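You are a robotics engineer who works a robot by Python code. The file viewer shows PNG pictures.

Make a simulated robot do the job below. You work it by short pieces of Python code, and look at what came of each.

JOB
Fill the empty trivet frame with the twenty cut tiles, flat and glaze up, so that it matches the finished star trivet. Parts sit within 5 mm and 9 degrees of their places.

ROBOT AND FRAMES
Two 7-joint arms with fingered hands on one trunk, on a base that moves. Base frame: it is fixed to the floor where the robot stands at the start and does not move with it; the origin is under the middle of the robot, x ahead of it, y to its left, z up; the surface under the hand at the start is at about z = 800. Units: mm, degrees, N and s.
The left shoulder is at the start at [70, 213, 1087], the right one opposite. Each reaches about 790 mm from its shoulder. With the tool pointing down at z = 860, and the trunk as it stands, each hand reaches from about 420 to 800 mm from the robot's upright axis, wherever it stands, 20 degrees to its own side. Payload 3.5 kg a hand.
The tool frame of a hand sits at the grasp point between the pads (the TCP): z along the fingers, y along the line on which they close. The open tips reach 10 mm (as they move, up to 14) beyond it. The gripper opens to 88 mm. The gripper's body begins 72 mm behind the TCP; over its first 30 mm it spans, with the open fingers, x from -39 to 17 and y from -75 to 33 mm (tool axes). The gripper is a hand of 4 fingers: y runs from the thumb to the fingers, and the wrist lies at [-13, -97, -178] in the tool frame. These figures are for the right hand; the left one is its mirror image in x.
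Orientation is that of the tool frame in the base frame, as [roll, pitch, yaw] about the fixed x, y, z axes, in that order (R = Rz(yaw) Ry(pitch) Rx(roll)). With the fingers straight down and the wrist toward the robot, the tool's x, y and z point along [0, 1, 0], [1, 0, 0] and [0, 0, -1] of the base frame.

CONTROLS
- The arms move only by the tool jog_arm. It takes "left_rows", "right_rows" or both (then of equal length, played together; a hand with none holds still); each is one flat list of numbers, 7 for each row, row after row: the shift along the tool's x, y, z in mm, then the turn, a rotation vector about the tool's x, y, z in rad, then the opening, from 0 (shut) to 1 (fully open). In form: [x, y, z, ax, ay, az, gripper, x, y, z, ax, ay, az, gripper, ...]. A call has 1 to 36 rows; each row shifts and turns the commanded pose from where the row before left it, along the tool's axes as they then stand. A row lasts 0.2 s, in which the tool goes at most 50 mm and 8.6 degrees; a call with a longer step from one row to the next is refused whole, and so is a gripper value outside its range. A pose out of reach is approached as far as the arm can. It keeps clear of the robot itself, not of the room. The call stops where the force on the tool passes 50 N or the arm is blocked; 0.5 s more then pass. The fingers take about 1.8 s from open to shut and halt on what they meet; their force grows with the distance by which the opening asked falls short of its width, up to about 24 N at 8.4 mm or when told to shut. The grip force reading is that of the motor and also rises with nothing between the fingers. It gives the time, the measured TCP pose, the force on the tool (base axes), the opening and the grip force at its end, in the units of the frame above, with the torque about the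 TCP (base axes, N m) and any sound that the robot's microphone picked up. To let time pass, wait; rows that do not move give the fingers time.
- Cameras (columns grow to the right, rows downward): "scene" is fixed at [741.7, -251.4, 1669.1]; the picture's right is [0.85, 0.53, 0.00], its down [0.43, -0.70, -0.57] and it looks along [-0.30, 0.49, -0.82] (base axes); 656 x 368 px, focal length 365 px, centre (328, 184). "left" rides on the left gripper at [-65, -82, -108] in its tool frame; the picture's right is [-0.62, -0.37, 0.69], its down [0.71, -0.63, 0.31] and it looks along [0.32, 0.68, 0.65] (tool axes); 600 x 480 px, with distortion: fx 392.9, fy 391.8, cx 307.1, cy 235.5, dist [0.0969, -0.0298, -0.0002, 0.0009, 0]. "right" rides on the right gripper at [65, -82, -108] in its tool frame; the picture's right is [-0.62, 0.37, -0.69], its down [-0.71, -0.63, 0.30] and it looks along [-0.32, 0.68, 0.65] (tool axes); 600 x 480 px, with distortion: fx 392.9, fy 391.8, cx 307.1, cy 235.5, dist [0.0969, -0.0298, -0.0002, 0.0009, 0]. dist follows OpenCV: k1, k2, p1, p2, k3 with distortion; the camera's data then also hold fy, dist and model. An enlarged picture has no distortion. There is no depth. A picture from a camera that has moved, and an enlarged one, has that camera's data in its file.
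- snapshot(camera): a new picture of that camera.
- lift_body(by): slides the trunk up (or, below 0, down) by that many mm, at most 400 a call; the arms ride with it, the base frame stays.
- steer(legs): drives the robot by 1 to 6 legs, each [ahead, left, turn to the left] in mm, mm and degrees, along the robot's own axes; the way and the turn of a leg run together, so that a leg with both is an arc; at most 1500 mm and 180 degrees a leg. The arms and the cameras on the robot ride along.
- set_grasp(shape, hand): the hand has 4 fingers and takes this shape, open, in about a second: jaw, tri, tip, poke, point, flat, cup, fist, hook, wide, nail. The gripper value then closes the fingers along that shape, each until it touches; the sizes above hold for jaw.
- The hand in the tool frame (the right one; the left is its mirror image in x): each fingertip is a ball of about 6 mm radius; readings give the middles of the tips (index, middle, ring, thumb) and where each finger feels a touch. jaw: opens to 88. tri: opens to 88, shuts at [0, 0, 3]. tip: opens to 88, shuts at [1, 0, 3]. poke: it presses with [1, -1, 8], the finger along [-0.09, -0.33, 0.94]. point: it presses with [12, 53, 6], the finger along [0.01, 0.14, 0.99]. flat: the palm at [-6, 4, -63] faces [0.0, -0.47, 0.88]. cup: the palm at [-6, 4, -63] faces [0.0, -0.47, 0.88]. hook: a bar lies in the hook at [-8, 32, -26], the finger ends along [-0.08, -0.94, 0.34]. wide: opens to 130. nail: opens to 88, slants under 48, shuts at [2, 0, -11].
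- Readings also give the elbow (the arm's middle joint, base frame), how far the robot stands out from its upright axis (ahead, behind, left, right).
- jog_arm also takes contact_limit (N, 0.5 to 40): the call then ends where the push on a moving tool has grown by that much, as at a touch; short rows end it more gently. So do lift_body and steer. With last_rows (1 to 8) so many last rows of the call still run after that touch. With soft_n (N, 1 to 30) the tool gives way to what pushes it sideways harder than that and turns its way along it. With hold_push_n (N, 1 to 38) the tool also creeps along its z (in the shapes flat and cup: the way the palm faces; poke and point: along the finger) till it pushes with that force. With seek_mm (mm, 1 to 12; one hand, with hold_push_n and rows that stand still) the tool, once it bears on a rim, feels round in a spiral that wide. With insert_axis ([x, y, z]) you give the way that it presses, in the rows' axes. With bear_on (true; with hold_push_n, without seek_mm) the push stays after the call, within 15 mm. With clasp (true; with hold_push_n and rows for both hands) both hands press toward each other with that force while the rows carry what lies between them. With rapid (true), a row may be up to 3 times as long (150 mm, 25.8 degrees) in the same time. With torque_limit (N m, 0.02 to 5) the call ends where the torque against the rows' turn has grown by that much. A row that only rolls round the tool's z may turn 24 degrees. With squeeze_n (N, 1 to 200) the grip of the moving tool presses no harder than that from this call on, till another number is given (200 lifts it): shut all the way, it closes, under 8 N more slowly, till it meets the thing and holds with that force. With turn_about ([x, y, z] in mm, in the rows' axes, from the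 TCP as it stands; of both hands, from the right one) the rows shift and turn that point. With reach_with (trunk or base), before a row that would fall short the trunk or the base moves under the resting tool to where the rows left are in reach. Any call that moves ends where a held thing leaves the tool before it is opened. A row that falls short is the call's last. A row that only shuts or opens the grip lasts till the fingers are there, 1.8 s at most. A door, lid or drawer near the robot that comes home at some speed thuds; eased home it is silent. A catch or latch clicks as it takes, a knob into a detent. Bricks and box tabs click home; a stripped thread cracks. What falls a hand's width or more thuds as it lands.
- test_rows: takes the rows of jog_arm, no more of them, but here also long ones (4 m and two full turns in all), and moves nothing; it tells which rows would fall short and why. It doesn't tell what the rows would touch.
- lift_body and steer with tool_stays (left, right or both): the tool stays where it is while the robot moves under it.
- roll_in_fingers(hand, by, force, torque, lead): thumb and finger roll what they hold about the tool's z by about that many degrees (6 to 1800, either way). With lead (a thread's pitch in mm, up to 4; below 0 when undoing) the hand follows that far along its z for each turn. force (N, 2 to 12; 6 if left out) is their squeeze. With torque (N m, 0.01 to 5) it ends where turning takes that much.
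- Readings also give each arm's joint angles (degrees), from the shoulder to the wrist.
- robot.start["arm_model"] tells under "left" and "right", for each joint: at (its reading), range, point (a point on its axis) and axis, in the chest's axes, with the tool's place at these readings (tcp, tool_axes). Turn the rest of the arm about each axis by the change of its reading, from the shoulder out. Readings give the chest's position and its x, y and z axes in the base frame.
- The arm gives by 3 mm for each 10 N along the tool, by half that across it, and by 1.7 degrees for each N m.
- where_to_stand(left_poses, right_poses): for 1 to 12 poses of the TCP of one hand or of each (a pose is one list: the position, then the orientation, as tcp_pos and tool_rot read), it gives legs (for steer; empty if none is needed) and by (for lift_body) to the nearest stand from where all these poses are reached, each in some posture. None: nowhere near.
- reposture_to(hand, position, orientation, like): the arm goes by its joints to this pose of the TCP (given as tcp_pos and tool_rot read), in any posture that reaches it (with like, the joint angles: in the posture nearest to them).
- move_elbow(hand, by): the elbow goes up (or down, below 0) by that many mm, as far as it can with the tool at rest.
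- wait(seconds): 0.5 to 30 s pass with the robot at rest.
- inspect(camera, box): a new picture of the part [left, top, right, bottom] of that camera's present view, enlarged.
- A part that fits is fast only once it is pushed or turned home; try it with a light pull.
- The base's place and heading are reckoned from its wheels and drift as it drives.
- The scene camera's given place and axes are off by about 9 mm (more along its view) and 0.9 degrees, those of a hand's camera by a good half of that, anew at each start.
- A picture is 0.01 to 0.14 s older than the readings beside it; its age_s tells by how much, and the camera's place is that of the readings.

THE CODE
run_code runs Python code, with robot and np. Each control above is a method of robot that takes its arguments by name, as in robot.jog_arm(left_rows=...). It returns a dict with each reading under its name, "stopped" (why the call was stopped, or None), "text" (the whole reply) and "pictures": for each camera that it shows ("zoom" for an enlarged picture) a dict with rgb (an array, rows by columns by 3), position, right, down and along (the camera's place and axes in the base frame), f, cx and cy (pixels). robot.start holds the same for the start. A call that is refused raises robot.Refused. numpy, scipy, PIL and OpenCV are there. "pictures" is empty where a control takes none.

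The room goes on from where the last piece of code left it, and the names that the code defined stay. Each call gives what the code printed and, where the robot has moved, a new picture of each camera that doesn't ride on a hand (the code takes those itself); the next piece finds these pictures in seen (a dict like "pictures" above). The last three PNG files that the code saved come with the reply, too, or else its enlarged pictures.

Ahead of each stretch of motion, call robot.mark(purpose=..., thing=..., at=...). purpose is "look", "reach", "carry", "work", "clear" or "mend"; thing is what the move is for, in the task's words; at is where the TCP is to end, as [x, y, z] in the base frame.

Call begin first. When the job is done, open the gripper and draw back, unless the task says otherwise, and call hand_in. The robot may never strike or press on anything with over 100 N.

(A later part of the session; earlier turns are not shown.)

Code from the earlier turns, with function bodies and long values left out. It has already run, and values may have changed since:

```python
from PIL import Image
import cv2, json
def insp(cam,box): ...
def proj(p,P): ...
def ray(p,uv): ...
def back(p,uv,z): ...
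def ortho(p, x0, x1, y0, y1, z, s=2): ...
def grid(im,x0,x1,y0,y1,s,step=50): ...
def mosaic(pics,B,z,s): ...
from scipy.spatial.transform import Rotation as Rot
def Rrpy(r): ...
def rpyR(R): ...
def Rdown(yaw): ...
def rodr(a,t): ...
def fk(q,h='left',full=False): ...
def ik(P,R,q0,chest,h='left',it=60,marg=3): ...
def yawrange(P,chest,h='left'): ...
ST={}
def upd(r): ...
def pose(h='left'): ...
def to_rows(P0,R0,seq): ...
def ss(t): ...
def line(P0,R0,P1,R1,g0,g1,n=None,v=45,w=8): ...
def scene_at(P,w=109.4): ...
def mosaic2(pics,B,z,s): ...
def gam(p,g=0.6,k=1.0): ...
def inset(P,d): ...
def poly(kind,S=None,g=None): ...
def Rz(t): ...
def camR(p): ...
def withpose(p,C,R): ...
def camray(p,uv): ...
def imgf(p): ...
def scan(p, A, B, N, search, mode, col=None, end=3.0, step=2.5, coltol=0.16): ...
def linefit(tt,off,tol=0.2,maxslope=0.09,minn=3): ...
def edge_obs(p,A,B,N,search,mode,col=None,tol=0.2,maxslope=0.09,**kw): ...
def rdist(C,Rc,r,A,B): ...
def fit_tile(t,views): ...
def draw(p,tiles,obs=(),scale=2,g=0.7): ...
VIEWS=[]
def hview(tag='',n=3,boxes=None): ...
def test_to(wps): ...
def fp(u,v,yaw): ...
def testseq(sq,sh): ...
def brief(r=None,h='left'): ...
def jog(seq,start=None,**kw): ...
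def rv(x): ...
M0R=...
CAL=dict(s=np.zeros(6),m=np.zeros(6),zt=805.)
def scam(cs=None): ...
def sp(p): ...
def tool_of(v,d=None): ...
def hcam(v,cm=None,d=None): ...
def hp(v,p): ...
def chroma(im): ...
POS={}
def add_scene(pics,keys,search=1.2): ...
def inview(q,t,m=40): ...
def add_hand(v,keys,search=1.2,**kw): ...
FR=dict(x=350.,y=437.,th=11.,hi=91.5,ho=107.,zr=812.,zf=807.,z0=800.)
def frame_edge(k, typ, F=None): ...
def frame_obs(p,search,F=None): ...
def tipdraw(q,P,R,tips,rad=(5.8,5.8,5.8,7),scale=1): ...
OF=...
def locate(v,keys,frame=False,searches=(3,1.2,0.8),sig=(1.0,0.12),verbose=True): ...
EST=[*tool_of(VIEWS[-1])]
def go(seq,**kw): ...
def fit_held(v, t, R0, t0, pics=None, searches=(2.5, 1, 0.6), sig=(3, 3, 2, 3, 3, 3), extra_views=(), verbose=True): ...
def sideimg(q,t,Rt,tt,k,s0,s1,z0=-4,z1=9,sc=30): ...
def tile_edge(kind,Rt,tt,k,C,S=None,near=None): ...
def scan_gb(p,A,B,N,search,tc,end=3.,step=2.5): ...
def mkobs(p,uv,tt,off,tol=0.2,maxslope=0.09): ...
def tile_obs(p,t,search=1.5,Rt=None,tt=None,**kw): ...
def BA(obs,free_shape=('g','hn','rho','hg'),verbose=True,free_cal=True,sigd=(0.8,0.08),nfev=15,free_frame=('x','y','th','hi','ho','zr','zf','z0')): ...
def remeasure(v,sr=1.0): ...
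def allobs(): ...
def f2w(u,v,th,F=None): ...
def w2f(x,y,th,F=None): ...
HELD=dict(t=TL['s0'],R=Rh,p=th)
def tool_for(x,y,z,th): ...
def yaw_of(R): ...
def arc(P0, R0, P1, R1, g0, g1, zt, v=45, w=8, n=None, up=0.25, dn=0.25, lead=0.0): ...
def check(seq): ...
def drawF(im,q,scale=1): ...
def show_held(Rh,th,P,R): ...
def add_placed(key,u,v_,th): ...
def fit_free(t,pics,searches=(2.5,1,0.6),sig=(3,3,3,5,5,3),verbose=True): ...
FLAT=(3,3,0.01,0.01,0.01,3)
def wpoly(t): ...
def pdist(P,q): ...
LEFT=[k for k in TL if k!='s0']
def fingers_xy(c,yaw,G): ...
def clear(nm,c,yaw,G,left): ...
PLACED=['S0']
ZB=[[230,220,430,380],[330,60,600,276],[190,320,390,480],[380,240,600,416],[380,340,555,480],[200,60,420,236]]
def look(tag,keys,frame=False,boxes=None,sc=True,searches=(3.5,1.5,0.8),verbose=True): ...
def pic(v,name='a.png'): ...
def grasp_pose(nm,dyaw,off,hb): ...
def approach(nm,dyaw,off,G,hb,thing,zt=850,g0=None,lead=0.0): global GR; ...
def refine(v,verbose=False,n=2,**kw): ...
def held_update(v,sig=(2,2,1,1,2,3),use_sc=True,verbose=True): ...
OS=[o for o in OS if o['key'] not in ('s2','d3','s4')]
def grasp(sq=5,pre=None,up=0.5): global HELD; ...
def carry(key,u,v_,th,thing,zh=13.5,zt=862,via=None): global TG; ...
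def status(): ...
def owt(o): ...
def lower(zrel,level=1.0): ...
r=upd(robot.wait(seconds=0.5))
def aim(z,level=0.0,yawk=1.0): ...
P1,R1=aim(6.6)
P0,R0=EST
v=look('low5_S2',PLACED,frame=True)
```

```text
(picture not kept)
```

```python
REL=[]
def release(G,up=(4,12,20),steps=None):
    P,R=EST; g=G/88; held=show_held(HELD['R'],HELD['p'],P,R)
    robot.mark(purpose='clear',thing=TG['thing'],at=[float(P[0]),float(P[1]),float(P[2]+up[-1])])
    go([(P,R,s_/88) for s_ in (steps or (G-4,G))]+[(P,R,g)]+[(P+[0,0,z],R,g) for z in up])
    t=add_placed(TG['key'],*held[0])
    v=look('rel_'+TG['key'],PLACED,frame=True); v['sc']=scene_at([t['x'],t['y'],t['z']])
    pics=[hp(v,p) for p in v['zs']]+[sp(v['sc'])]
    a=fit_free(t,pics); REL.append((TG['key'],held,a))
    return v,t,pics,a
def accept(v,t,pics):
    global OS,OF
    tt,th_,x,ob=fit_free(t,pics,sig=FLAT); t.update(x=tt[0],y=tt[1],th=th_)
    if t['name'] not in PLACED: PLACED.append(t['name'])
    v['keys']=list(PLACED); remeasure(v,0.8); OS+=add_scene([v['sc']],[k for k in PLACED if inview(sp(v['sc']),POS[k])],0.8)
    refine(v,n=1); q=np.array(w2f(t['x'],t['y'],t['th'])); print('   rests at',q.round(2),'shift on release',(q-REL[-1][1][0]).round(2))
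v,t,pics,a=release(27); accept(v,t,pics); pic(v)
```

```text
t 49.4 stop None P [291.7, 412.4, 848.4] rot [177.2, 1.0, 102.5] F [0.4, 0.5, 0.1] gap 23.8 gf 0.0 tips [-7.9, 19.0, 4.5] [-0.1, -20.2, 3.0] q [145.5, 48.7, -64.3, 119.6, -49.3, 14.9, -62.4]
rel_S2 true [292.28 411.4  848.89] [177.17   0.88 102.4 ] d [ 0.58 -1.    0.49  0.13 -0.   -0.1 ] sd [0.06 0.1  0.12 0.06 0.03 0.04] n 19 med 0.032
   err vs cmd [ 1.28  0.38 -0.32] [0.07 0.01 0.05]
S2 uvth [-79.15 -12.01  89.82] dz,tilt [ 0.06 -9.33  0.21] sd [0.09 0.07 0.1  0.72 0.14 0.07] n 16 med 0.092
S2 uvth [-79.21 -11.94  89.7 ] dz,tilt [ 0. -0.  0.] sd [0.08 0.04 0.01 0.01 0.01 0.06] n 15 med 0.13
   refined [292.01 411.67 848.73] d [ 0.31 -0.73  0.33  0.09 -0.   -0.07] med 0.032 max 0.56
   rests at [-79.34 -11.95  89.68] shift on release [ 0.71 -0.34 -0.41]
at 49 s; pictures: scene, a.png
```

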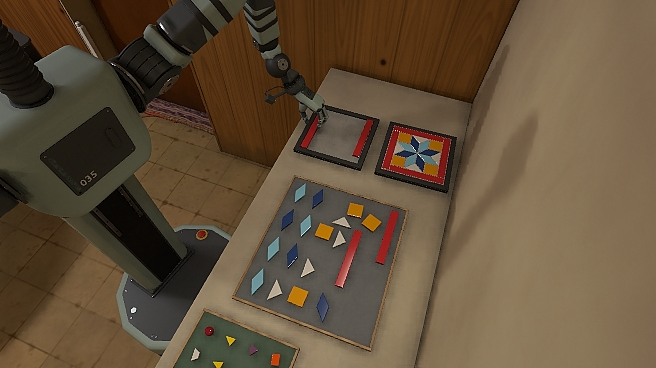

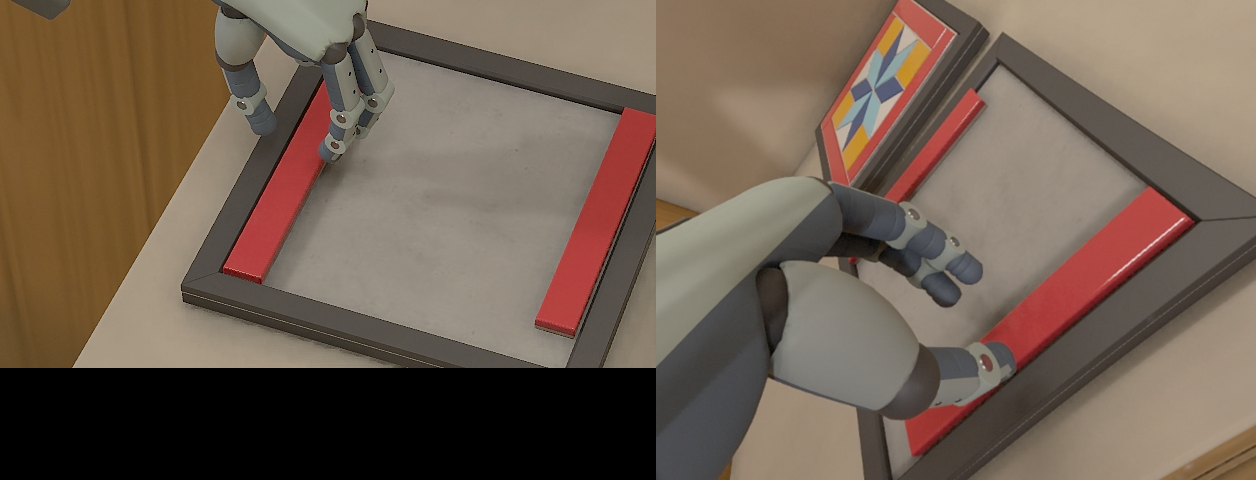

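```python
print([(o['k'],o['near'],o['n'],o['res'].round(2).tolist()) for o in v['obs'] if o['key']=='S2'])
z=insp('left',[470,165,570,245]); z2=insp('left',[230,400,330,480])
Image.fromarray(np.hstack([draw(hp(v,z),[t],scale=1,g=0.5)[:478],draw(hp(v,z2),[t],scale=1,g=0.5)[:478]])).save('a.png')
```

```text
[(1, 1, 14, [-0.2, -0.19]), (3, 0, 24, [0.0, -0.11]), (1, 1, 9, [-0.2, 0.15]), (2, 0, 6, [-0.04, -0.02]), (3, 0, 18, [0.0, 0.05]), (1, 2, 5, [0.11, 0.12]), (0, 0, 6, [-0.02, -0.03]), (1, 1, 23, [-0.22, -0.19]), (3, 0, 6, [-0.17, 0.03]), (1, 2, 11, [0.01, 0.07]), (1, 1, 21, [-0.19, -0.17]), (3, 0, 11, [-0.0, 0.02])]
at 49 s; pictures: a.png
```

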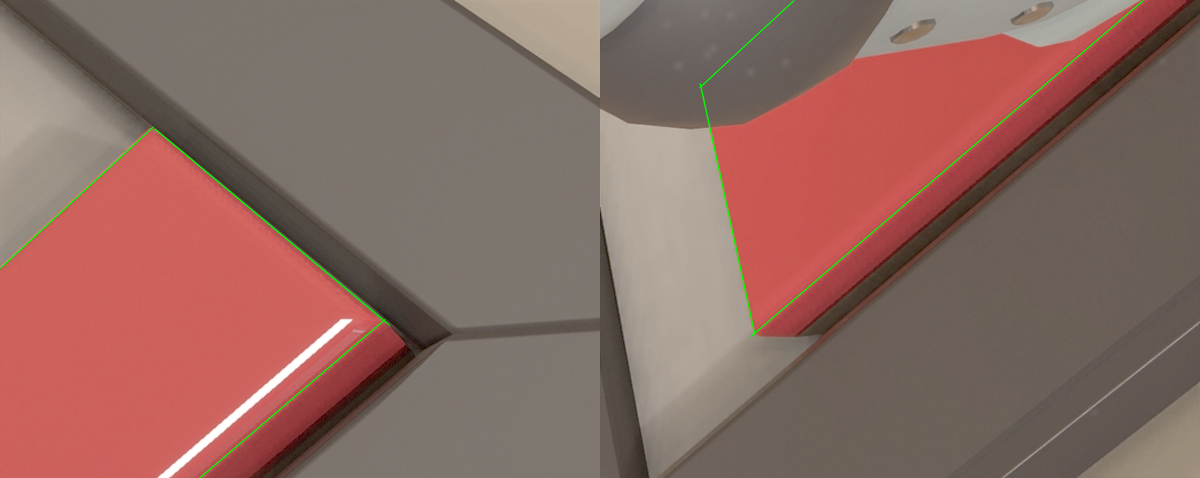

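```python
def fetch(nm,dyaw,off,G,thing,sq=5,zt=850,up=0.5):
    v=approach(nm,dyaw,off,G,10.3,thing,zt=zt)
    if v is None: return None
    refine(v,n=2)
    grasp(sq=sq,up=up)
    v=look('cl_'+nm,LEFT); v['skip']=True; held_update(v); print('hb',round(EST[0][2]-CAL['zt'],2))
    return v
v=fetch('s4',-90,(0,0.3),26,'third red border strip')
Image.fromarray(gam(v['zs'][0])).save('a.png')
```

```text
t 53.5 stop None P [596.9, 98.5, 831.8] rot [179.8, 0.1, 101.0] F [0.2, 0.1, 0.1] gap 23.8 gf 0.1 tips [-7.9, 19.0, 4.5] [-0.1, -20.2, 3.0] q [116.7, -1.5, 4.7, 91.3, 11.6, 11.2, 11.8]
hov_s4 true [598.65  99.22 831.76] [179.77   0.14 101.07] d [ 1.75  0.72 -0.04 -0.04 -0.04  0.07] sd [0.09 0.09 0.13 0.08 0.08 0.06] n 21 med 0.031
   err vs cmd [-1.34 -0.13  0.47] [-0.1  -0.26  0.04]
   refined [598.53  99.15 831.77] d [ 1.63  0.65 -0.03 -0.03 -0.02  0.05] med 0.019 max 0.09
t 56.3 stop None P [599.6, 96.7, 819.1] rot [-179.7, 0.4, 101.1] F [0.2, -1.6, 2.1] gap 13.4 gf 5.2 tips [-7.4, 15.3, 4.3] [-0.5, -15.6, 3.0] q [114.4, -1.4, 4.7, 89.3, 11.3, 11.0, 11.7]
   > left_mean force: [-0.3, 0.09, 1.73]
   > left_touch: [[-7.8, 9.7, 3.6], [7.7, 9.7, 4.2], -, [-1.9, -15.0, 7.8]]
   > a touch in row 8; it went on from row 9
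cl_s4 true [598.43  97.88 819.61] [-179.69    0.4   101.1 ] d [-1.17  1.18  0.51 -0.    0.01 -0.  ] sd [0.33 0.69 0.67 0.12 0.12 0.12] n 3 med 0.214
   err vs cmd [-1.46 -1.39  0.82] [-0.45  0.22  0.09]
held: t [ 1.23  0.83 11.7 ] dx [ 1.23 -1.13 -0.9  -1.4  -0.92  0.42] sd [0.09 0.09 0.09 0.37 0.09 0.07] n 16 med 0.043
   since grasp: dp [1.23 1.13 0.9 ] drot [-1.4  -0.92  0.42]
hb 11.62
at 56 s; pictures: scene, a.png
```

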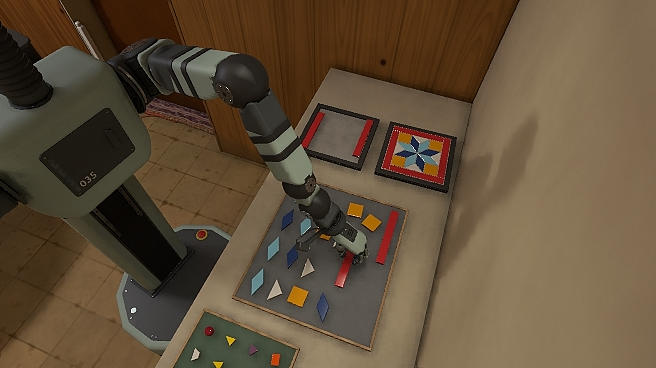

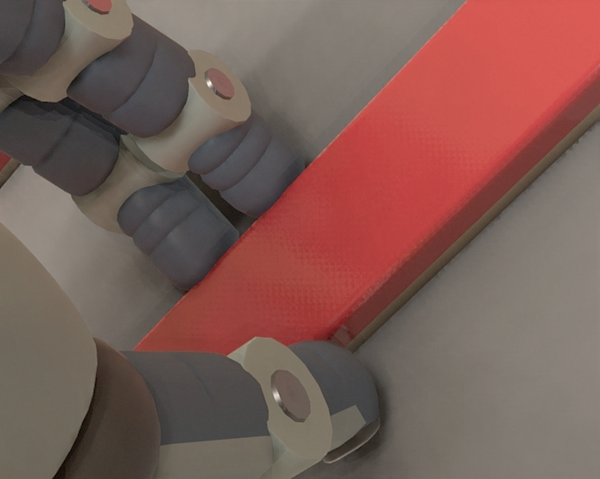

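```python
HELD.update(R=HELD['R0'],p=HELD['p0']); held_update(v,use_sc=False,sig=(2,2,0.4,0.5,1,3))
v=carry('S3',10.8,-79.3,0,'third red border strip')
refine(v,n=1); held_update(v); status(); pic(v)
print(CAL['m'].round(2))
```

```text
held: t [ 1.26  0.11 10.86] dx [ 1.26 -0.41 -0.06 -0.26 -0.27 -0.01] sd [0.09 0.2  0.25 0.36 0.21 0.16] n 14 med 0.033
   since grasp: dp [1.26 0.41 0.06] drot [-0.26 -0.27 -0.01]
yaw 11.1 -> -78.4 rows 19
t 60.6 stop None P [395.3, 366.0, 835.8] rot [-179.4, 0.3, 11.3] F [0.7, 0.3, 0.1] gap 17.1 gf 5.0 tips [-7.3, 15.1, 2.2] [-0.2, -14.8, 2.3] q [113.6, 46.0, -30.1, 69.0, -62.5, -47.0, -88.8]
   > left_touch: [[-7.0, 9.5, 2.9], [6.7, 10.5, 2.8], -, [0.3, -9.5, 1.2]]
hov_S3 true [394.75 367.86 835.65] [-179.39    0.35   11.33] d [-0.55  1.86 -0.15  0.    0.05  0.03] sd [0.11 0.12 0.1  0.1  0.08 0.07] n 12 med 0.041
   err vs cmd [ 2.76  3.78 -0.65] [ 0.33  0.15 -0.28]
   refined [394.81 366.91 835.65] d [-0.49  0.91 -0.15 -0.    0.03  0.02] med 0.032 max 0.76
held: t [ 0.62 -0.63  9.45] dx [-0.63  0.73  1.41  2.03  0.86 -0.46] sd [0.1  0.07 0.07 0.32 0.07 0.08] n 18 med 0.058
   since grasp: dp [ 0.62 -0.33 -1.35] drot [ 1.77  0.6  -0.47]
   tile at (array([ 13.96, -75.86,  -0.73]), np.float64(14.29), array([2.37, 0.94])) aim [ 10.8 -79.3   0. ]
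[-4.92 -2.43 -2.33 -0.54 -0.23 -0.16]
at 61 s; pictures: scene, a.png
```

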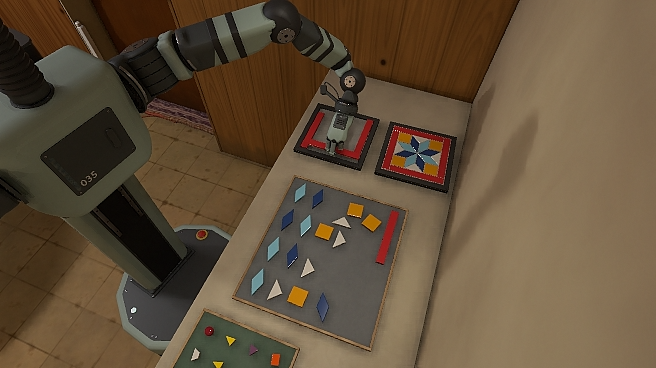

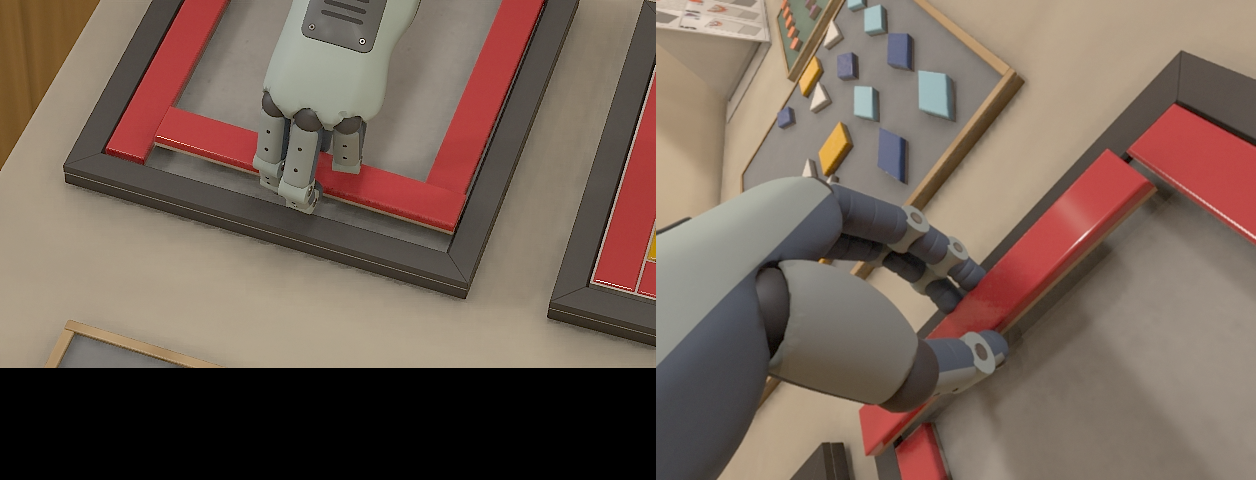

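```python
HANDPOLY=np.array([[0,240],[95,185],[165,170],[200,178],[262,198],[305,228],[328,255],[336,285],[310,322],[322,326],[362,330],[368,362],[335,395],[285,412],[245,424],[205,410],[110,392],[75,480],[0,480]],float)
def occl_mask(v):
    # in full-picture pixels: hand and held tile
    m=np.zeros((480,600),np.uint8); q=hp(v,v['full'])
    if v.get('held') is not None:
        kind,Rh,th=v['held']; P,R=tool_of(v); Pp=poly(kind); G=np.vstack([np.c_[Pp,np.zeros(len(Pp))],np.c_[Pp,np.full(len(Pp),8)]])
        uv=proj(q,(G@Rh.T+th)@R.T+P); cv2.fillConvexPoly(m,cv2.convexHull(uv.astype(np.int32)),1)
        m=cv2.dilate(m,np.ones((9,9),np.uint8))
    return m
_scan0=scan if '_scan0' not in globals() else _scan0
_sgb0=scan_gb if '_sgb0' not in globals() else _sgb0
def _flt(p,uv,tt,off):
    if p.get('mask') is None or not len(uv): return uv,tt,off
    m,full=p['mask']; r=camray(p,uv); f=proj(withpose(full,np.zeros(3),np.eye(3)),r).astype(int); f[:,0]=np.clip(f[:,0],0,599); f[:,1]=np.clip(f[:,1],0,479)
    k=m[f[:,1],f[:,0]]==0; return uv[k],tt[k],off[k]
def scan(p,*a,**k): return _flt(p,*_scan0(p,*a,**k))
def scan_gb(p,*a,**k): return _flt(p,*_sgb0(p,*a,**k))
def bg(v,p,m):
    q=hp(v,p); q['mask']=(m,v['full']); return q
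def add_hand(v,keys,search=1.2,**kw):
    out=[]; m=occl_mask(v)
    for p in v['zs']:
        q=bg(v,p,m)
        for k in keys:
            if not inview(q,POS[k]): continue
            for o in tile_obs(q,POS[k],search,**kw): o.update(view=v,key=k); out.append(o)
        if v.get('frame'):
            for o in frame_obs(q,search): o['view']=v; out.append(o)
    return out
def remeasure(v,sr=1.0): v['obs']=add_hand(v,v['keys'],sr)
HOLD=True
def look(tag,keys,frame=False,boxes=None,sc=True,searches=(3.5,1.5,0.8),verbose=True,hold=None):
    v=hview(tag,boxes=boxes or ZB); v['keys']=list(keys); v['frame']=frame
    if hold if hold is not None else (ST['left_gripper_force']>0.8 and 'left_touch' in ST['text']): v['held']=(HELD['t']['kind'],HELD['R'],HELD['p'])
    if sc: v['sc']=scene_at(EST[0]-[0,0,10])
    v['d']=np.r_[((v['C']-v['Rc']@M0R.T@np.array([-64.4,-81.8,-108.4]))-v['P'])/2,0,0,0]
    locate(v,keys,frame=False,searches=searches,verbose=verbose); P,R=tool_of(v)
    if verbose: print('   err vs cmd',(P-EST[0]).round(2),np.degrees(Rot.from_matrix(R@EST[1].T).as_rotvec()).round(2))
    EST[:]=P,R; return v
def obsprint(v,thr=0.0): print([(o['key'],o['k'],o.get('typ',o.get('near')),o['n'],o['res'].round(2).tolist()) for o in v['obs'] if np.abs(o['res']).max()>=thr and (thr==0 or o.get('near')!=1)])
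v['held']=('st',HELD['R'],HELD['p']); v['keys']=PLACED+LEFT
locate(v,v['keys'],searches=(2.5,1.5,0.8)); refine(v,verbose=True,n=2); obsprint(v,0.12); held_update(v); status()
q=hp(v,v['full']); Image.fromarray(drawF(draw(q,[POS[k] for k in v['keys']],scale=1.6),q,1.6)).save('a.png')
```

```text
hov_S3 true [394.04 367.15 836.22] [-179.26    0.25   11.36] d [-1.26  1.15  0.42  0.14 -0.02  0.06] sd [0.08 0.1  0.09 0.02 0.06 0.02] n 30 med 0.069
n 549 med [np.float64(0.023), np.float64(0.153), np.float64(0.025)] p90 0.278 cost 282.5
 s [-8.68  4.14  1.16 -0.02 -1.01 -0.56] m [-5.16 -2.43 -2.33 -0.54 -0.22 -0.17] zt 808.06
 sd [0.99 0.76 0.96 0.04 0.05 0.04 0.33 0.45 0.48 0.04 0.03 0.05 0.53 0.05 0.1  0.15 0.07 0.47 0.38 0.05 0.06 0.07 0.52 0.52 0.53]
  {'a': 40.0, 'g': 1.19, 'W': 22.0, 'T': 8.0, 'rho': 0.94, 'hn': 7.84, 'hg': 3.03} {'x': 366.36, 'y': 439.13, 'th': 11.61, 'hi': 91.08, 'ho': 107.07, 'zr': 816.67, 'zf': 811.77, 'z0': 804.9}
   refined [394.23 367.25 836.19] d [-1.07  1.25  0.39  0.04 -0.01  0.06] med 0.026 max 0.16
[('d16', 2, 0, 13, [0.06, 0.16]), ('d16', 3, 0, 13, [0.13, 0.03]), ('d18', 0, 2, 3, [0.14, 0.11])]
held: t [ 0.82 -0.17 10.03] dx [ 0.22 -0.48 -0.57 -0.3  -0.18  0.12] sd [0.07 0.05 0.05 0.31 0.06 0.06] n 18 med 0.043
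   since grasp: dp [ 0.82  0.13 -0.77] drot [ 1.47  0.41 -0.35]
   tile at (array([ 13.61, -75.73,  -0.59]), np.float64(14.39), array([2.11, 0.71])) aim [ 10.8 -79.3   0. ]
at 61 s; pictures: a.png
```

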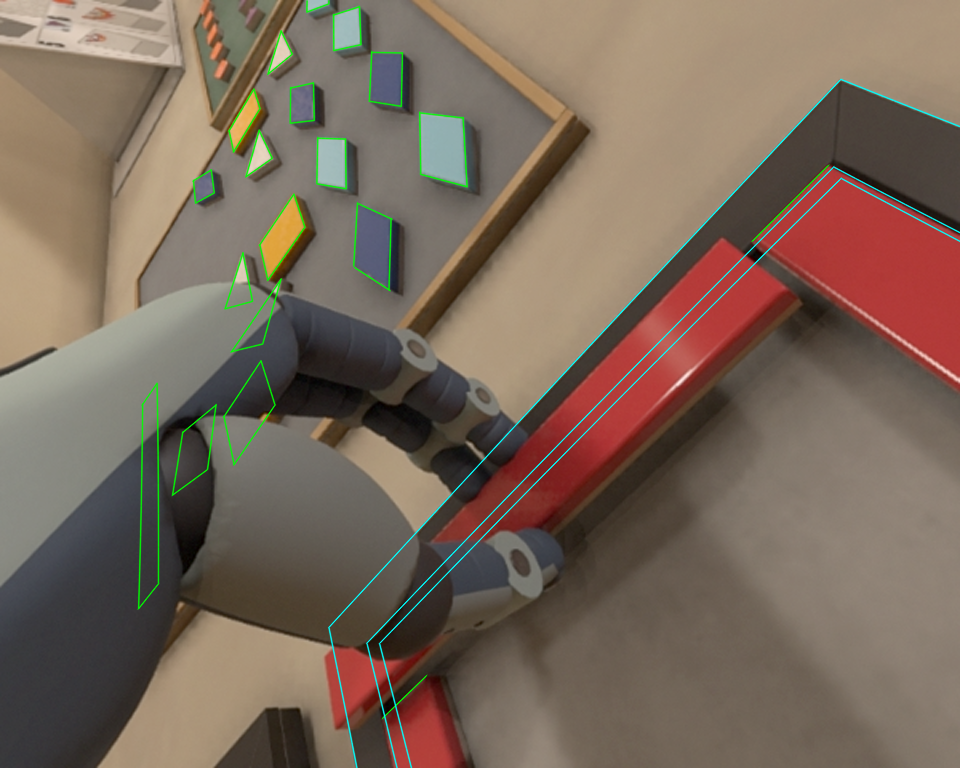

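```python
BULK=np.array([[0,238],[88,180],[140,170],[182,177],[200,250],[240,285],[275,335],[285,395],[240,415],[112,386],[76,480],[0,480]],np.int32)
_om0=occl_mask if '_om0' not in globals() else _om0
def occl_mask(v):
    m=_om0(v); cv2.fillPoly(m,[BULK],1); q=hp(v,v['full']); P,R=tool_of(v)
    for i,base,wd in ((0,(185,205),44),(1,(180,240),42),(3,(250,375),62)):
        tp=proj(q,P+R@v['tips'][i]); cv2.line(m,tuple(tp.astype(int).tolist()),base,1,wd)
        if i==0: cv2.line(m,tuple(tp.astype(int).tolist()),(255,215),1,40); cv2.line(m,base,(255,215),1,44)
    return m
def step(z,level=0.0,yawk=1.0,tag='st',keys=None,du=(0,0)):
    P1,R1=aim(z,level,yawk); P0,R0=EST; dz=P0[2]-P1[2]
    seq=[(np.r_[P1[:2],P0[2]-dz*0.3],R1,0),(P1+[0,0,dz*0.2],R1,0),(P1,R1,0),(P1,R1,0)] if dz>3 else [(P1+[0,0,dz*0.5],R1,0),(P1,R1,0),(P1,R1,0)]
    go(seq); v=look(tag+'_'+TG['key'],keys or PLACED+LEFT,frame=True,hold=True); v['skip']=True; held_update(v,sig=(1,1,1,1,1,2)); status(); return v
v=step(10,level=0.6)
Image.new('RGB',(8,8)).save('a.png')
```

```text
t 62.3 stop None P [392.9, 360.0, 831.5] rot [179.4, -0.2, 11.9] F [0.1, -0.3, -0.7] gap 15.2 gf 5.4 tips [-7.6, 13.6, 3.0] [-1.0, -15.4, 3.0] q [113.0, 46.5, -29.5, 70.0, -62.9, -45.8, -89.4]
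   > left_touch: [[-8.3, 9.8, 2.8], [8.0, 10.0, 2.9], -, [0.1, -11.2, 2.6]]
st_S3 true [392.46 361.1  831.36] [179.24  -0.17  11.93] d [-0.44  1.1  -0.14 -0.16  0.    0.03] sd [0.07 0.09 0.1  0.02 0.05 0.02] n 32 med 0.062
   err vs cmd [ 0.38 -2.29 -0.44] [-0.12 -0.06 -0.03]
held: t [ 1.02 -0.4  10.24] dx [ 0.2   0.23 -0.21 -1.99 -1.37  1.96] sd [0.07 0.05 0.05 0.32 0.06 0.06] n 18 med 0.034
   since grasp: dp [ 1.02 -0.1  -0.56] drot [-0.52 -0.98  1.61]
   tile at (array([ 10.92, -81.41,   1.94]), np.float64(9.35), array([-1.3 , -1.12])) aim [ 10.8 -79.3   0. ]
at 62 s; pictures: scene, a.png
```

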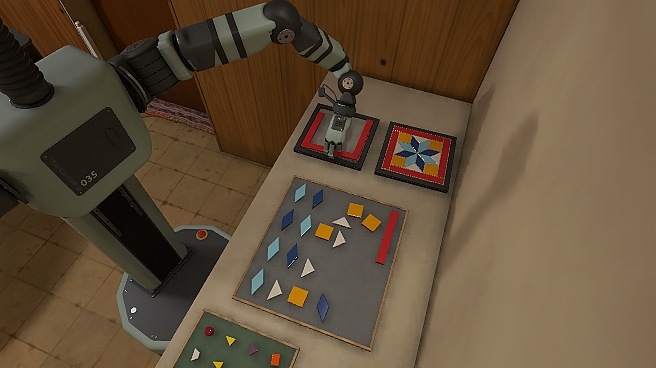

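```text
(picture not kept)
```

```python
v=step(7.0,level=0.0)
Image.new('RGB',(8,8)).save('a.png')
```

```text
t 62.9 stop None P [391.9, 362.2, 830.3] rot [179.3, 0.2, 9.9] F [0.0, 0.1, -0.2] gap 15.2 gf 5.2 tips [-7.6, 13.6, 3.0] [-1.2, -14.8, 3.0] q [111.8, 47.2, -28.2, 68.0, -63.4, -47.7, -89.7]
   > left_touch: [[-8.2, 9.7, 3.0], [8.7, 9.6, 3.0], -, [-0.1, -11.6, 3.4]]
st_S3 true [391.61 363.83 829.82] [179.23   0.05  10.08] d [-0.29  1.63 -0.48 -0.04 -0.16  0.18] sd [0.07 0.11 0.1  0.02 0.06 0.02] n 30 med 0.059
   err vs cmd [-0.29  0.65  0.81] [-0.04  0.21  0.08]
held: t [ 0.98 -0.3  10.34] dx [-0.05 -0.1  -0.1  -0.36 -0.04  0.03] sd [0.07 0.05 0.05 0.31 0.06 0.05] n 18 med 0.041
   since grasp: dp [ 0.98 -0.   -0.46] drot [-0.89 -1.03  1.64]
   tile at (array([ 10.57, -78.7 ,   0.13]), np.float64(7.71), array([-1.66, -0.94])) aim [ 10.8 -79.3   0. ]
at 63 s; pictures: scene, a.png
```

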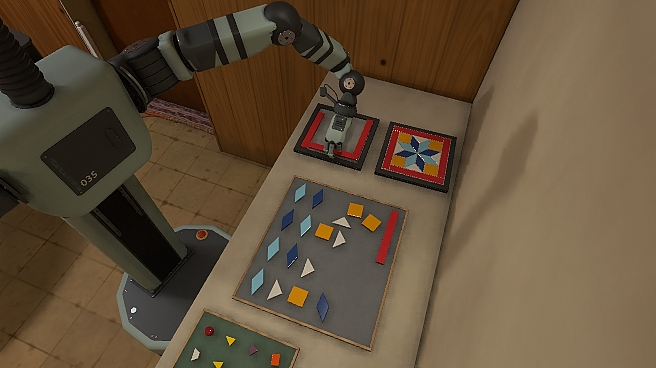

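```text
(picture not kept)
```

```python
def offaim():
    h=show_held(HELD['R'],HELD['p'],*EST); d=h[0]-np.array([TG['u'],TG['v'],TG['th']]); d[2]=(d[2]+90)%180-90; return d,h[1]
TG['v']=-79.4
v=step(5.5,level=0.0,yawk=0.0)
d,z=offaim(); print(d,z)
if np.abs(d[:2]).max()<0.6 and abs(d[2])<0.4:
    v,t,pics,a=release(27); accept(v,t,pics); pic(v)
```

```text
t 63.6 stop None P [391.9, 362.3, 828.4] rot [179.3, 0.2, 9.9] F [-0.5, 0.4, -0.2] gap 15.2 gf 4.5 tips [-7.6, 13.6, 3.0] [-0.3, -15.1, 3.3] q [111.5, 47.3, -27.9, 67.7, -63.3, -47.8, -89.7]
   > left_touch: [[-6.9, 10.1, 3.4], [7.9, 9.9, 3.7], -, [0.1, -10.7, 3.7]]
st_S3 true [391.8  363.87 828.66] [179.23   0.06  10.07] d [-0.1   1.57  0.26 -0.04 -0.15  0.17] sd [0.07 0.11 0.1  0.02 0.06 0.02] n 30 med 0.058
   err vs cmd [-0.19  0.67  1.04] [-0.01  0.   -0.01]
held: t [ 0.96 -0.21 10.35] dx [-0.02 -0.09 -0.01  0.26  0.47 -0.71] sd [0.09 0.05 0.05 0.31 0.06 0.05] n 18 med 0.037
   since grasp: dp [ 0.96  0.09 -0.45] drot [-0.63 -0.56  0.93]
   tile at (array([ 10.73, -78.8 ,  -0.61]), np.float64(6.53), array([-1.4 , -0.48])) aim [ 10.8 -79.4   0. ]
[-0.07  0.6  -0.61] 6.53
at 64 s; pictures: scene, 389_zoom.png, 390_zoom.png, 391_zoom.png
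```

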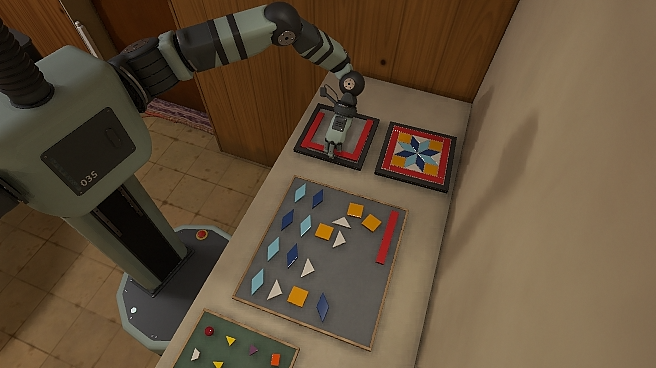

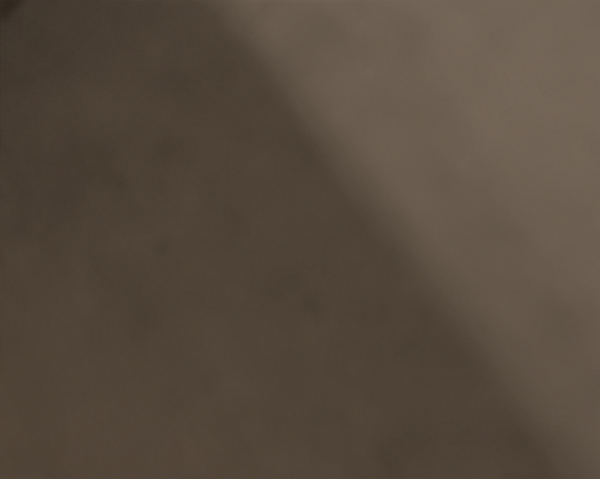

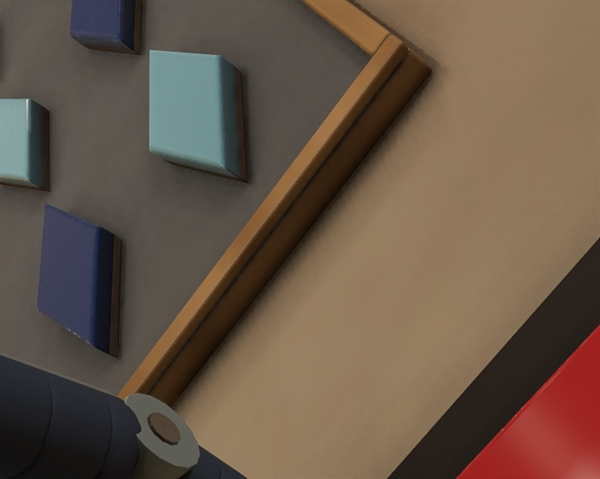

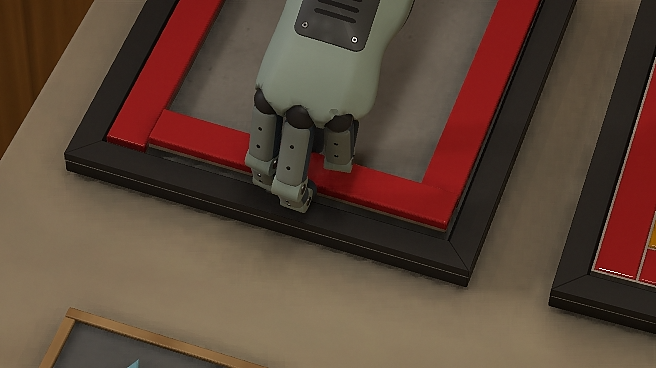

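```python
def blank(): Image.new('RGB',(4,4)).save('a.png')
blank()
TG['v']=-79.3; TG['th']=0.25
v=step(5.8,level=0.0,yawk=1.0)
d,z=offaim(); print(d,z)
if np.abs(d[:2]).max()<0.7 and abs(d[2])<0.45:
    v,t,pics,a=release(27); accept(v,t,pics); pic(v)
```

```text
t 64.3 stop None P [392.3, 362.4, 827.9] rot [179.3, 0.0, 10.9] F [-0.3, 0.1, 0.0] gap 15.2 gf 4.7 tips [-7.6, 13.6, 3.0] [-0.3, -15.1, 3.3] q [111.8, 46.9, -28.5, 68.7, -63.1, -46.5, -89.8]
   > left_touch: [[-7.1, 10.1, 2.7], [7.9, 9.8, 3.8], -, [-0.5, -11.2, 3.3]]
st_S3 true [392.19 362.56 827.64] [179.26  -0.1   10.91] d [-0.11  0.16 -0.26 -0.02 -0.1   0.01] sd [0.07 0.12 0.09 0.02 0.06 0.02] n 30 med 0.053
   err vs cmd [ 0.22 -0.81 -0.28] [ 0.06 -0.14 -0.02]
held: t [ 1.02 -0.27 10.29] dx [ 0.06  0.05  0.06  0.09  0.05 -0.01] sd [0.07 0.05 0.05 0.31 0.06 0.05] n 18 med 0.033
   since grasp: dp [ 1.02  0.03 -0.51] drot [-0.54 -0.5   0.91]
   tile at (array([ 10.94, -80.07,   0.22]), np.float64(5.58), array([-1.28, -0.58])) aim [ 10.8  -79.3    0.25]
[ 0.14 -0.77 -0.03] 5.58
at 64 s; pictures: scene
```

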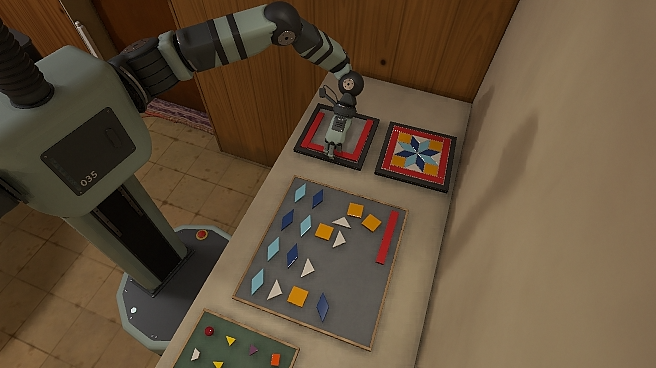

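```python
def release(G,up=(4,12,20),steps=None):
    P,R=EST; g=G/88; held=show_held(HELD['R'],HELD['p'],P,R)
    robot.mark(purpose='clear',thing=TG['thing'],at=[float(P[0]),float(P[1]),float(P[2]+up[-1])])
    go([(P,R,s_/88) for s_ in (steps or (G-4,G))]+[(P,R,g)]+[(P+[0,0,z],R,g) for z in up])
    t=add_placed(TG['key'],*held[0])
    v=look('rel_'+TG['key'],[k for k in PLACED if k!=TG['key']]+LEFT,frame=True,hold=False); v['sc']=scene_at([t['x'],t['y'],t['z']])
    m=occl_mask(v); pics=[bg(v,p,m) for p in v['zs']]+[sp(v['sc'])]
    a=fit_free(t,pics); REL.append((TG['key'],held,a))
    return v,t,pics,a
def accept(v,t,pics):
    global OS,OF
    tt,th_,x,ob=fit_free(t,pics,sig=FLAT); t.update(x=tt[0],y=tt[1],th=th_)
    if t['name'] not in PLACED: PLACED.append(t['name'])
    v['keys']=PLACED+LEFT; remeasure(v,0.8); OS+=add_scene([v['sc']],[k for k in PLACED if inview(sp(v['sc']),POS[k])],0.8)
    refine(v,n=1); q=np.array(w2f(t['x'],t['y'],t['th'])); print('   rests at',q.round(2),'shift on release',(q-REL[-1][1][0]).round(2))
v,t,pics,a=release(27); accept(v,t,pics); pic(v); obsprint(v,0.15)
for k in PLACED: print(k,np.round(w2f(POS[k]['x'],POS[k]['y'],POS[k]['th']),2))
```

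```text
t 67.0 stop None P [393.0, 362.7, 847.7] rot [179.3, -0.1, 10.9] F [0.7, -0.2, -0.6] gap 24.4 gf 0.1 tips [-7.8, 18.9, 2.9] [-0.4, -19.8, 3.5] q [115.8, 45.9, -31.4, 70.6, -64.0, -47.4, -88.8]
rel_S3 true [393.28 362.15 847.2 ] [179.3   -0.23  10.91] d [ 0.28 -0.55 -0.5   0.02 -0.12  0.01] sd [0.07 0.08 0.08 0.02 0.05 0.02] n 38 med 0.066
   err vs cmd [ 1.09 -0.41 -0.45] [ 0.06 -0.12  0.01]
S3 uvth [ 10.5  -79.3   -0.62] dz,tilt [0.29 1.33 0.09] sd [0.07 0.06 0.06 0.62 0.08 0.08] n 13 med 0.046
S3 uvth [ 10.48 -79.41  -0.45] dz,tilt [ 0.  0. -0.] sd [0.06 0.06 0.01 0.01 0.01 0.08] n 13 med 0.102
   refined [393.21 362.44 847.29] d [ 0.21 -0.26 -0.41 -0.   -0.07 -0.01] med 0.049 max 0.77
   rests at [ 10.48 -79.48  -0.57] shift on release [-0.46  0.59 -0.79]
[('F', 2, 'ib', 5, [-0.7, -0.77]), ('q11', 2, 2, 7, [-0.47, -0.52]), ('d13', 1, 0, 10, [0.28, 0.07]), ('d16', 2, 0, 13, [0.09, 0.18]), ('d18', 0, 2, 12, [0.16, 0.18])]
S0 [79.32 11.51 89.62]
S2 [-79.43 -11.84  89.68]
S3 [ 10.48 -79.48  -0.57]
at 67 s; pictures: scene, a.png
```

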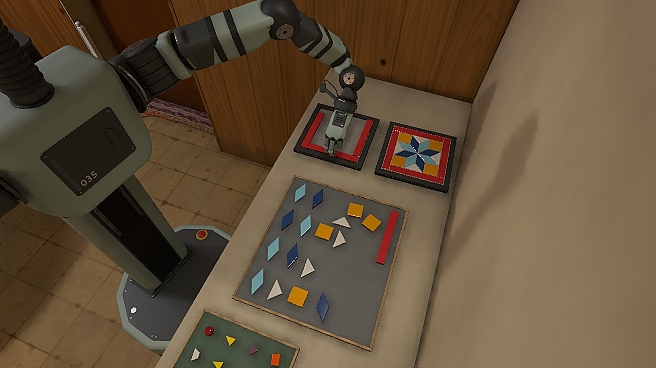

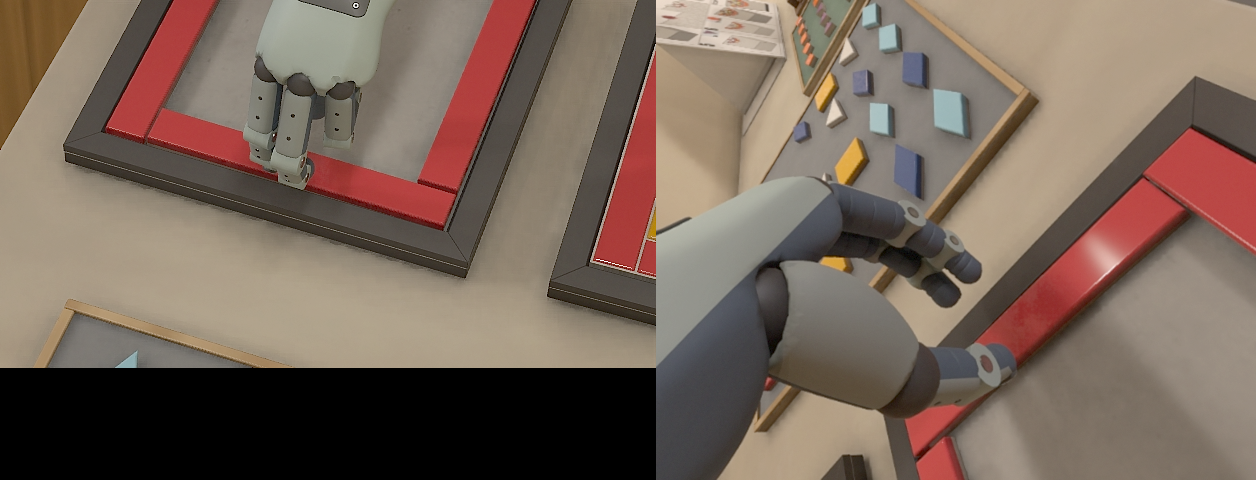

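```python
blank()
def frame_obs(p,search,F=None):
    out=[]
    for k in range(4):
        for io in 'io':
            if io=='i' and ('S%d'%k) in PLACED: continue
            A,B_,N=frame_edge(k,io+'t',F); near=(p['position']-A)@N>0; typ=io+('b' if near else 't')
            A,B_,N=frame_edge(k,typ,F)
            o=edge_obs(p,A,B_,N,search,'rise',None,step=4,end=4 if io=='o' else 24,maxslope=0.03,tol=0.25)
            if o and o['n']>=4: o.update(k=k,typ=typ,key='F'); out.append(o)
    return out
VIEWS[-1]['obs']=[o for o in VIEWS[-1]['obs'] if not (o['key']=='F' and o['typ'][0]=='i')]
def arc2(P0,R0,P1,R1,g0,g1,zt,up=0.22):
    P1=np.array(P1,float); seq=arc(P0,R0,P1+[0,0,11],R1,g0,g1,max(zt,P1[2]+14),up=up,dn=0.3)
    return seq+[(P1+[0,0,z],R1,g1) for z in (5.5,1.7,0)]
def approach(nm,dyaw,off,G,hb,thing,zt=850,g0=None):
    global GR
    GR=dict(nm=nm,dyaw=dyaw,off=off,G=G,hb=hb,thing=thing)
    P1,R1=grasp_pose(nm,dyaw,off,hb); g0=ST['left_finger_gap']/88 if g0 is None else g0
    seq=arc2(*EST,P1+[0,0,13],R1,g0,G/88,max(zt,EST[0][2]))
    if not check(seq+[(P1,R1,G/88)] if len(seq)<36 else seq): return None
    robot.mark(purpose='reach',thing=thing,at=[float(x) for x in P1])
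    go(seq); v=look('hov_'+nm,LEFT,hold=False); return v
def carry(key,u,v_,th,thing,zh=15,zt=860):
    global TG
    TG=dict(key=key,u=u,v=v_,th=th,thing=thing)
    x,y,t_=f2w(u,v_,th); P1,R1=tool_for(x,y,FR['zf']+zh,t_); P0,R0=EST
    seq=[(P0+[0,0,z],R0,0) for z in (3,9)]; seq+=arc2(P0+[0,0,9],R0,P1,R1,0,0,zt)
    print('yaw',round(yaw_of(R0),1),'->',round(yaw_of(R1),1),'rows',len(seq))
    if not check(seq): return None
    robot.mark(purpose='carry',thing=thing,at=[float(P1[0]),float(P1[1]),float(P1[2]-8)])
    r=go(seq)
    v=look('hov_'+key,PLACED+LEFT,frame=True,hold=True); return v
def fetch(nm,dyaw,off,G,thing,sq=5,zt=850,up=0.5):
    v=approach(nm,dyaw,off,G,10.3,thing,zt=zt)
    if v is None: return None
    refine(v,n=2)
    P1,R1=grasp(sq=sq,up=up)
    v=hview('cl_'+nm,boxes=ZB); v['skip']=True; v['keys']=[]; EST[:]=P1,R1
    v['P'],v['R']=P1,R1
    held_update(v,use_sc=False,sig=(2,2,0.4,0.5,0.7,3))
    return v
v=fetch('s1',-90,(0.5,0.3),26,'fourth red border strip')
if v is not None and ST['left_gripper_force']>2:
    v=carry('S1',-10.8,79.6,0.4,'fourth red border strip')
    refine(v,n=1); held_update(v); status(); pic(v); obsprint(v,0.2)
```

```text
t 72.0 stop None P [655.2, 203.6, 830.0] rot [-180.0, -0.1, 101.0] F [0.8, 0.3, 0.0] gap 23.7 gf 0.0 tips [-7.8, 18.9, 2.9] [-0.4, -19.8, 3.5] q [109.3, 12.0, 1.6, 70.9, 4.5, -0.8, -3.3]
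hov_s1 true [655.47 203.83 831.39] [-180.     -0.11  101.01] d [0.27 0.23 1.39 0.01 0.   0.01] sd [0.08 0.09 0.11 0.07 0.1  0.06] n 18 med 0.035
   err vs cmd [-0.31  0.61 -0.04] [ 0.11  0.02 -0.08]
   refined [655.46 203.82 831.31] d [0.26 0.22 1.31 0.01 0.   0.  ] med 0.022 max 0.08
t 75.4 stop None P [655.5, 202.9, 817.6] rot [-180.0, -0.1, 101.0] F [0.4, -1.0, -0.2] gap 17.1 gf 5.3 tips [-8.5, 13.8, 3.6] [-0.2, -15.7, 2.5] q [107.3, 11.8, 1.9, 69.7, 4.4, -0.1, -3.0]
   > left_touch: [[-7.4, 9.3, 3.4], [6.8, 8.9, 3.8], -, [0.3, -11.8, 3.3]]
   > a touch in row 7; it went on from row 8
held: t [ 0.08 -0.65 10.79] dx [ 0.58  0.35  0.01 -0.33  0.03 -0.29] sd [0.09 0.2  0.24 0.36 0.21 0.15] n 14 med 0.028
   since grasp: dp [ 0.58 -0.35 -0.01] drot [-0.33  0.03 -0.29]
yaw 11.1 -> -77.7 rows 22
t 80.9 stop None P [339.4, 512.8, 838.8] rot [-180.0, 0.1, 12.4] F [-0.1, 0.4, -0.8] gap 16.1 gf 4.7 tips [-8.4, 13.5, 2.8] [-0.2, -15.7, 2.5] q [88.0, 71.3, 22.1, 31.5, -29.1, -88.5, -114.6]
   > left_touch: [[-7.8, 8.8, 3.9], [7.1, 9.9, 3.7], -, [0.3, -11.9, 4.3]]
hov_S1 true [338.95 511.35 838.01] [-179.72    0.08   12.46] d [-0.45 -1.45 -0.79  0.28  0.04  0.06] sd [0.08 0.08 0.17 0.04 0.08 0.04] n 18 med 0.226
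   err vs cmd [-0.84 -3.03  0.38] [-0.07  0.1   0.14]
   refined [339.03 511.81 838.  ] d [-0.37 -0.99 -0.8   0.21  0.01  0.06] med 0.12 max 0.32
held: t [ 0.41 -1.6   9.96] dx [ 0.33  0.95  0.83 -1.75  0.45  0.04] sd [0.09 0.06 0.07 0.58 0.08 0.07] n 13 med 0.218
   since grasp: dp [ 0.91 -1.3  -0.84] drot [-2.08  0.48 -0.25]
   tile at (array([-12.08,  78.04,   0.58]), np.float64(16.08), array([-1.88,  0.55])) aim [-10.8  79.6   0.4]
[('F', 1, 'it', 8, [0.2, 0.21]), ('S0', 3, 0, 3, [0.23, 0.22]), ('S0', 0, 2, 4, [0.25, 0.29]), ('F', 1, 'ob', 12, [-0.32, -0.22]), ('F', 1, 'it', 12, [0.21, 0.25]), ('F', 1, 'ob', 22, [-0.25, -0.09])]
at 81 s; pictures: scene, a.png
```

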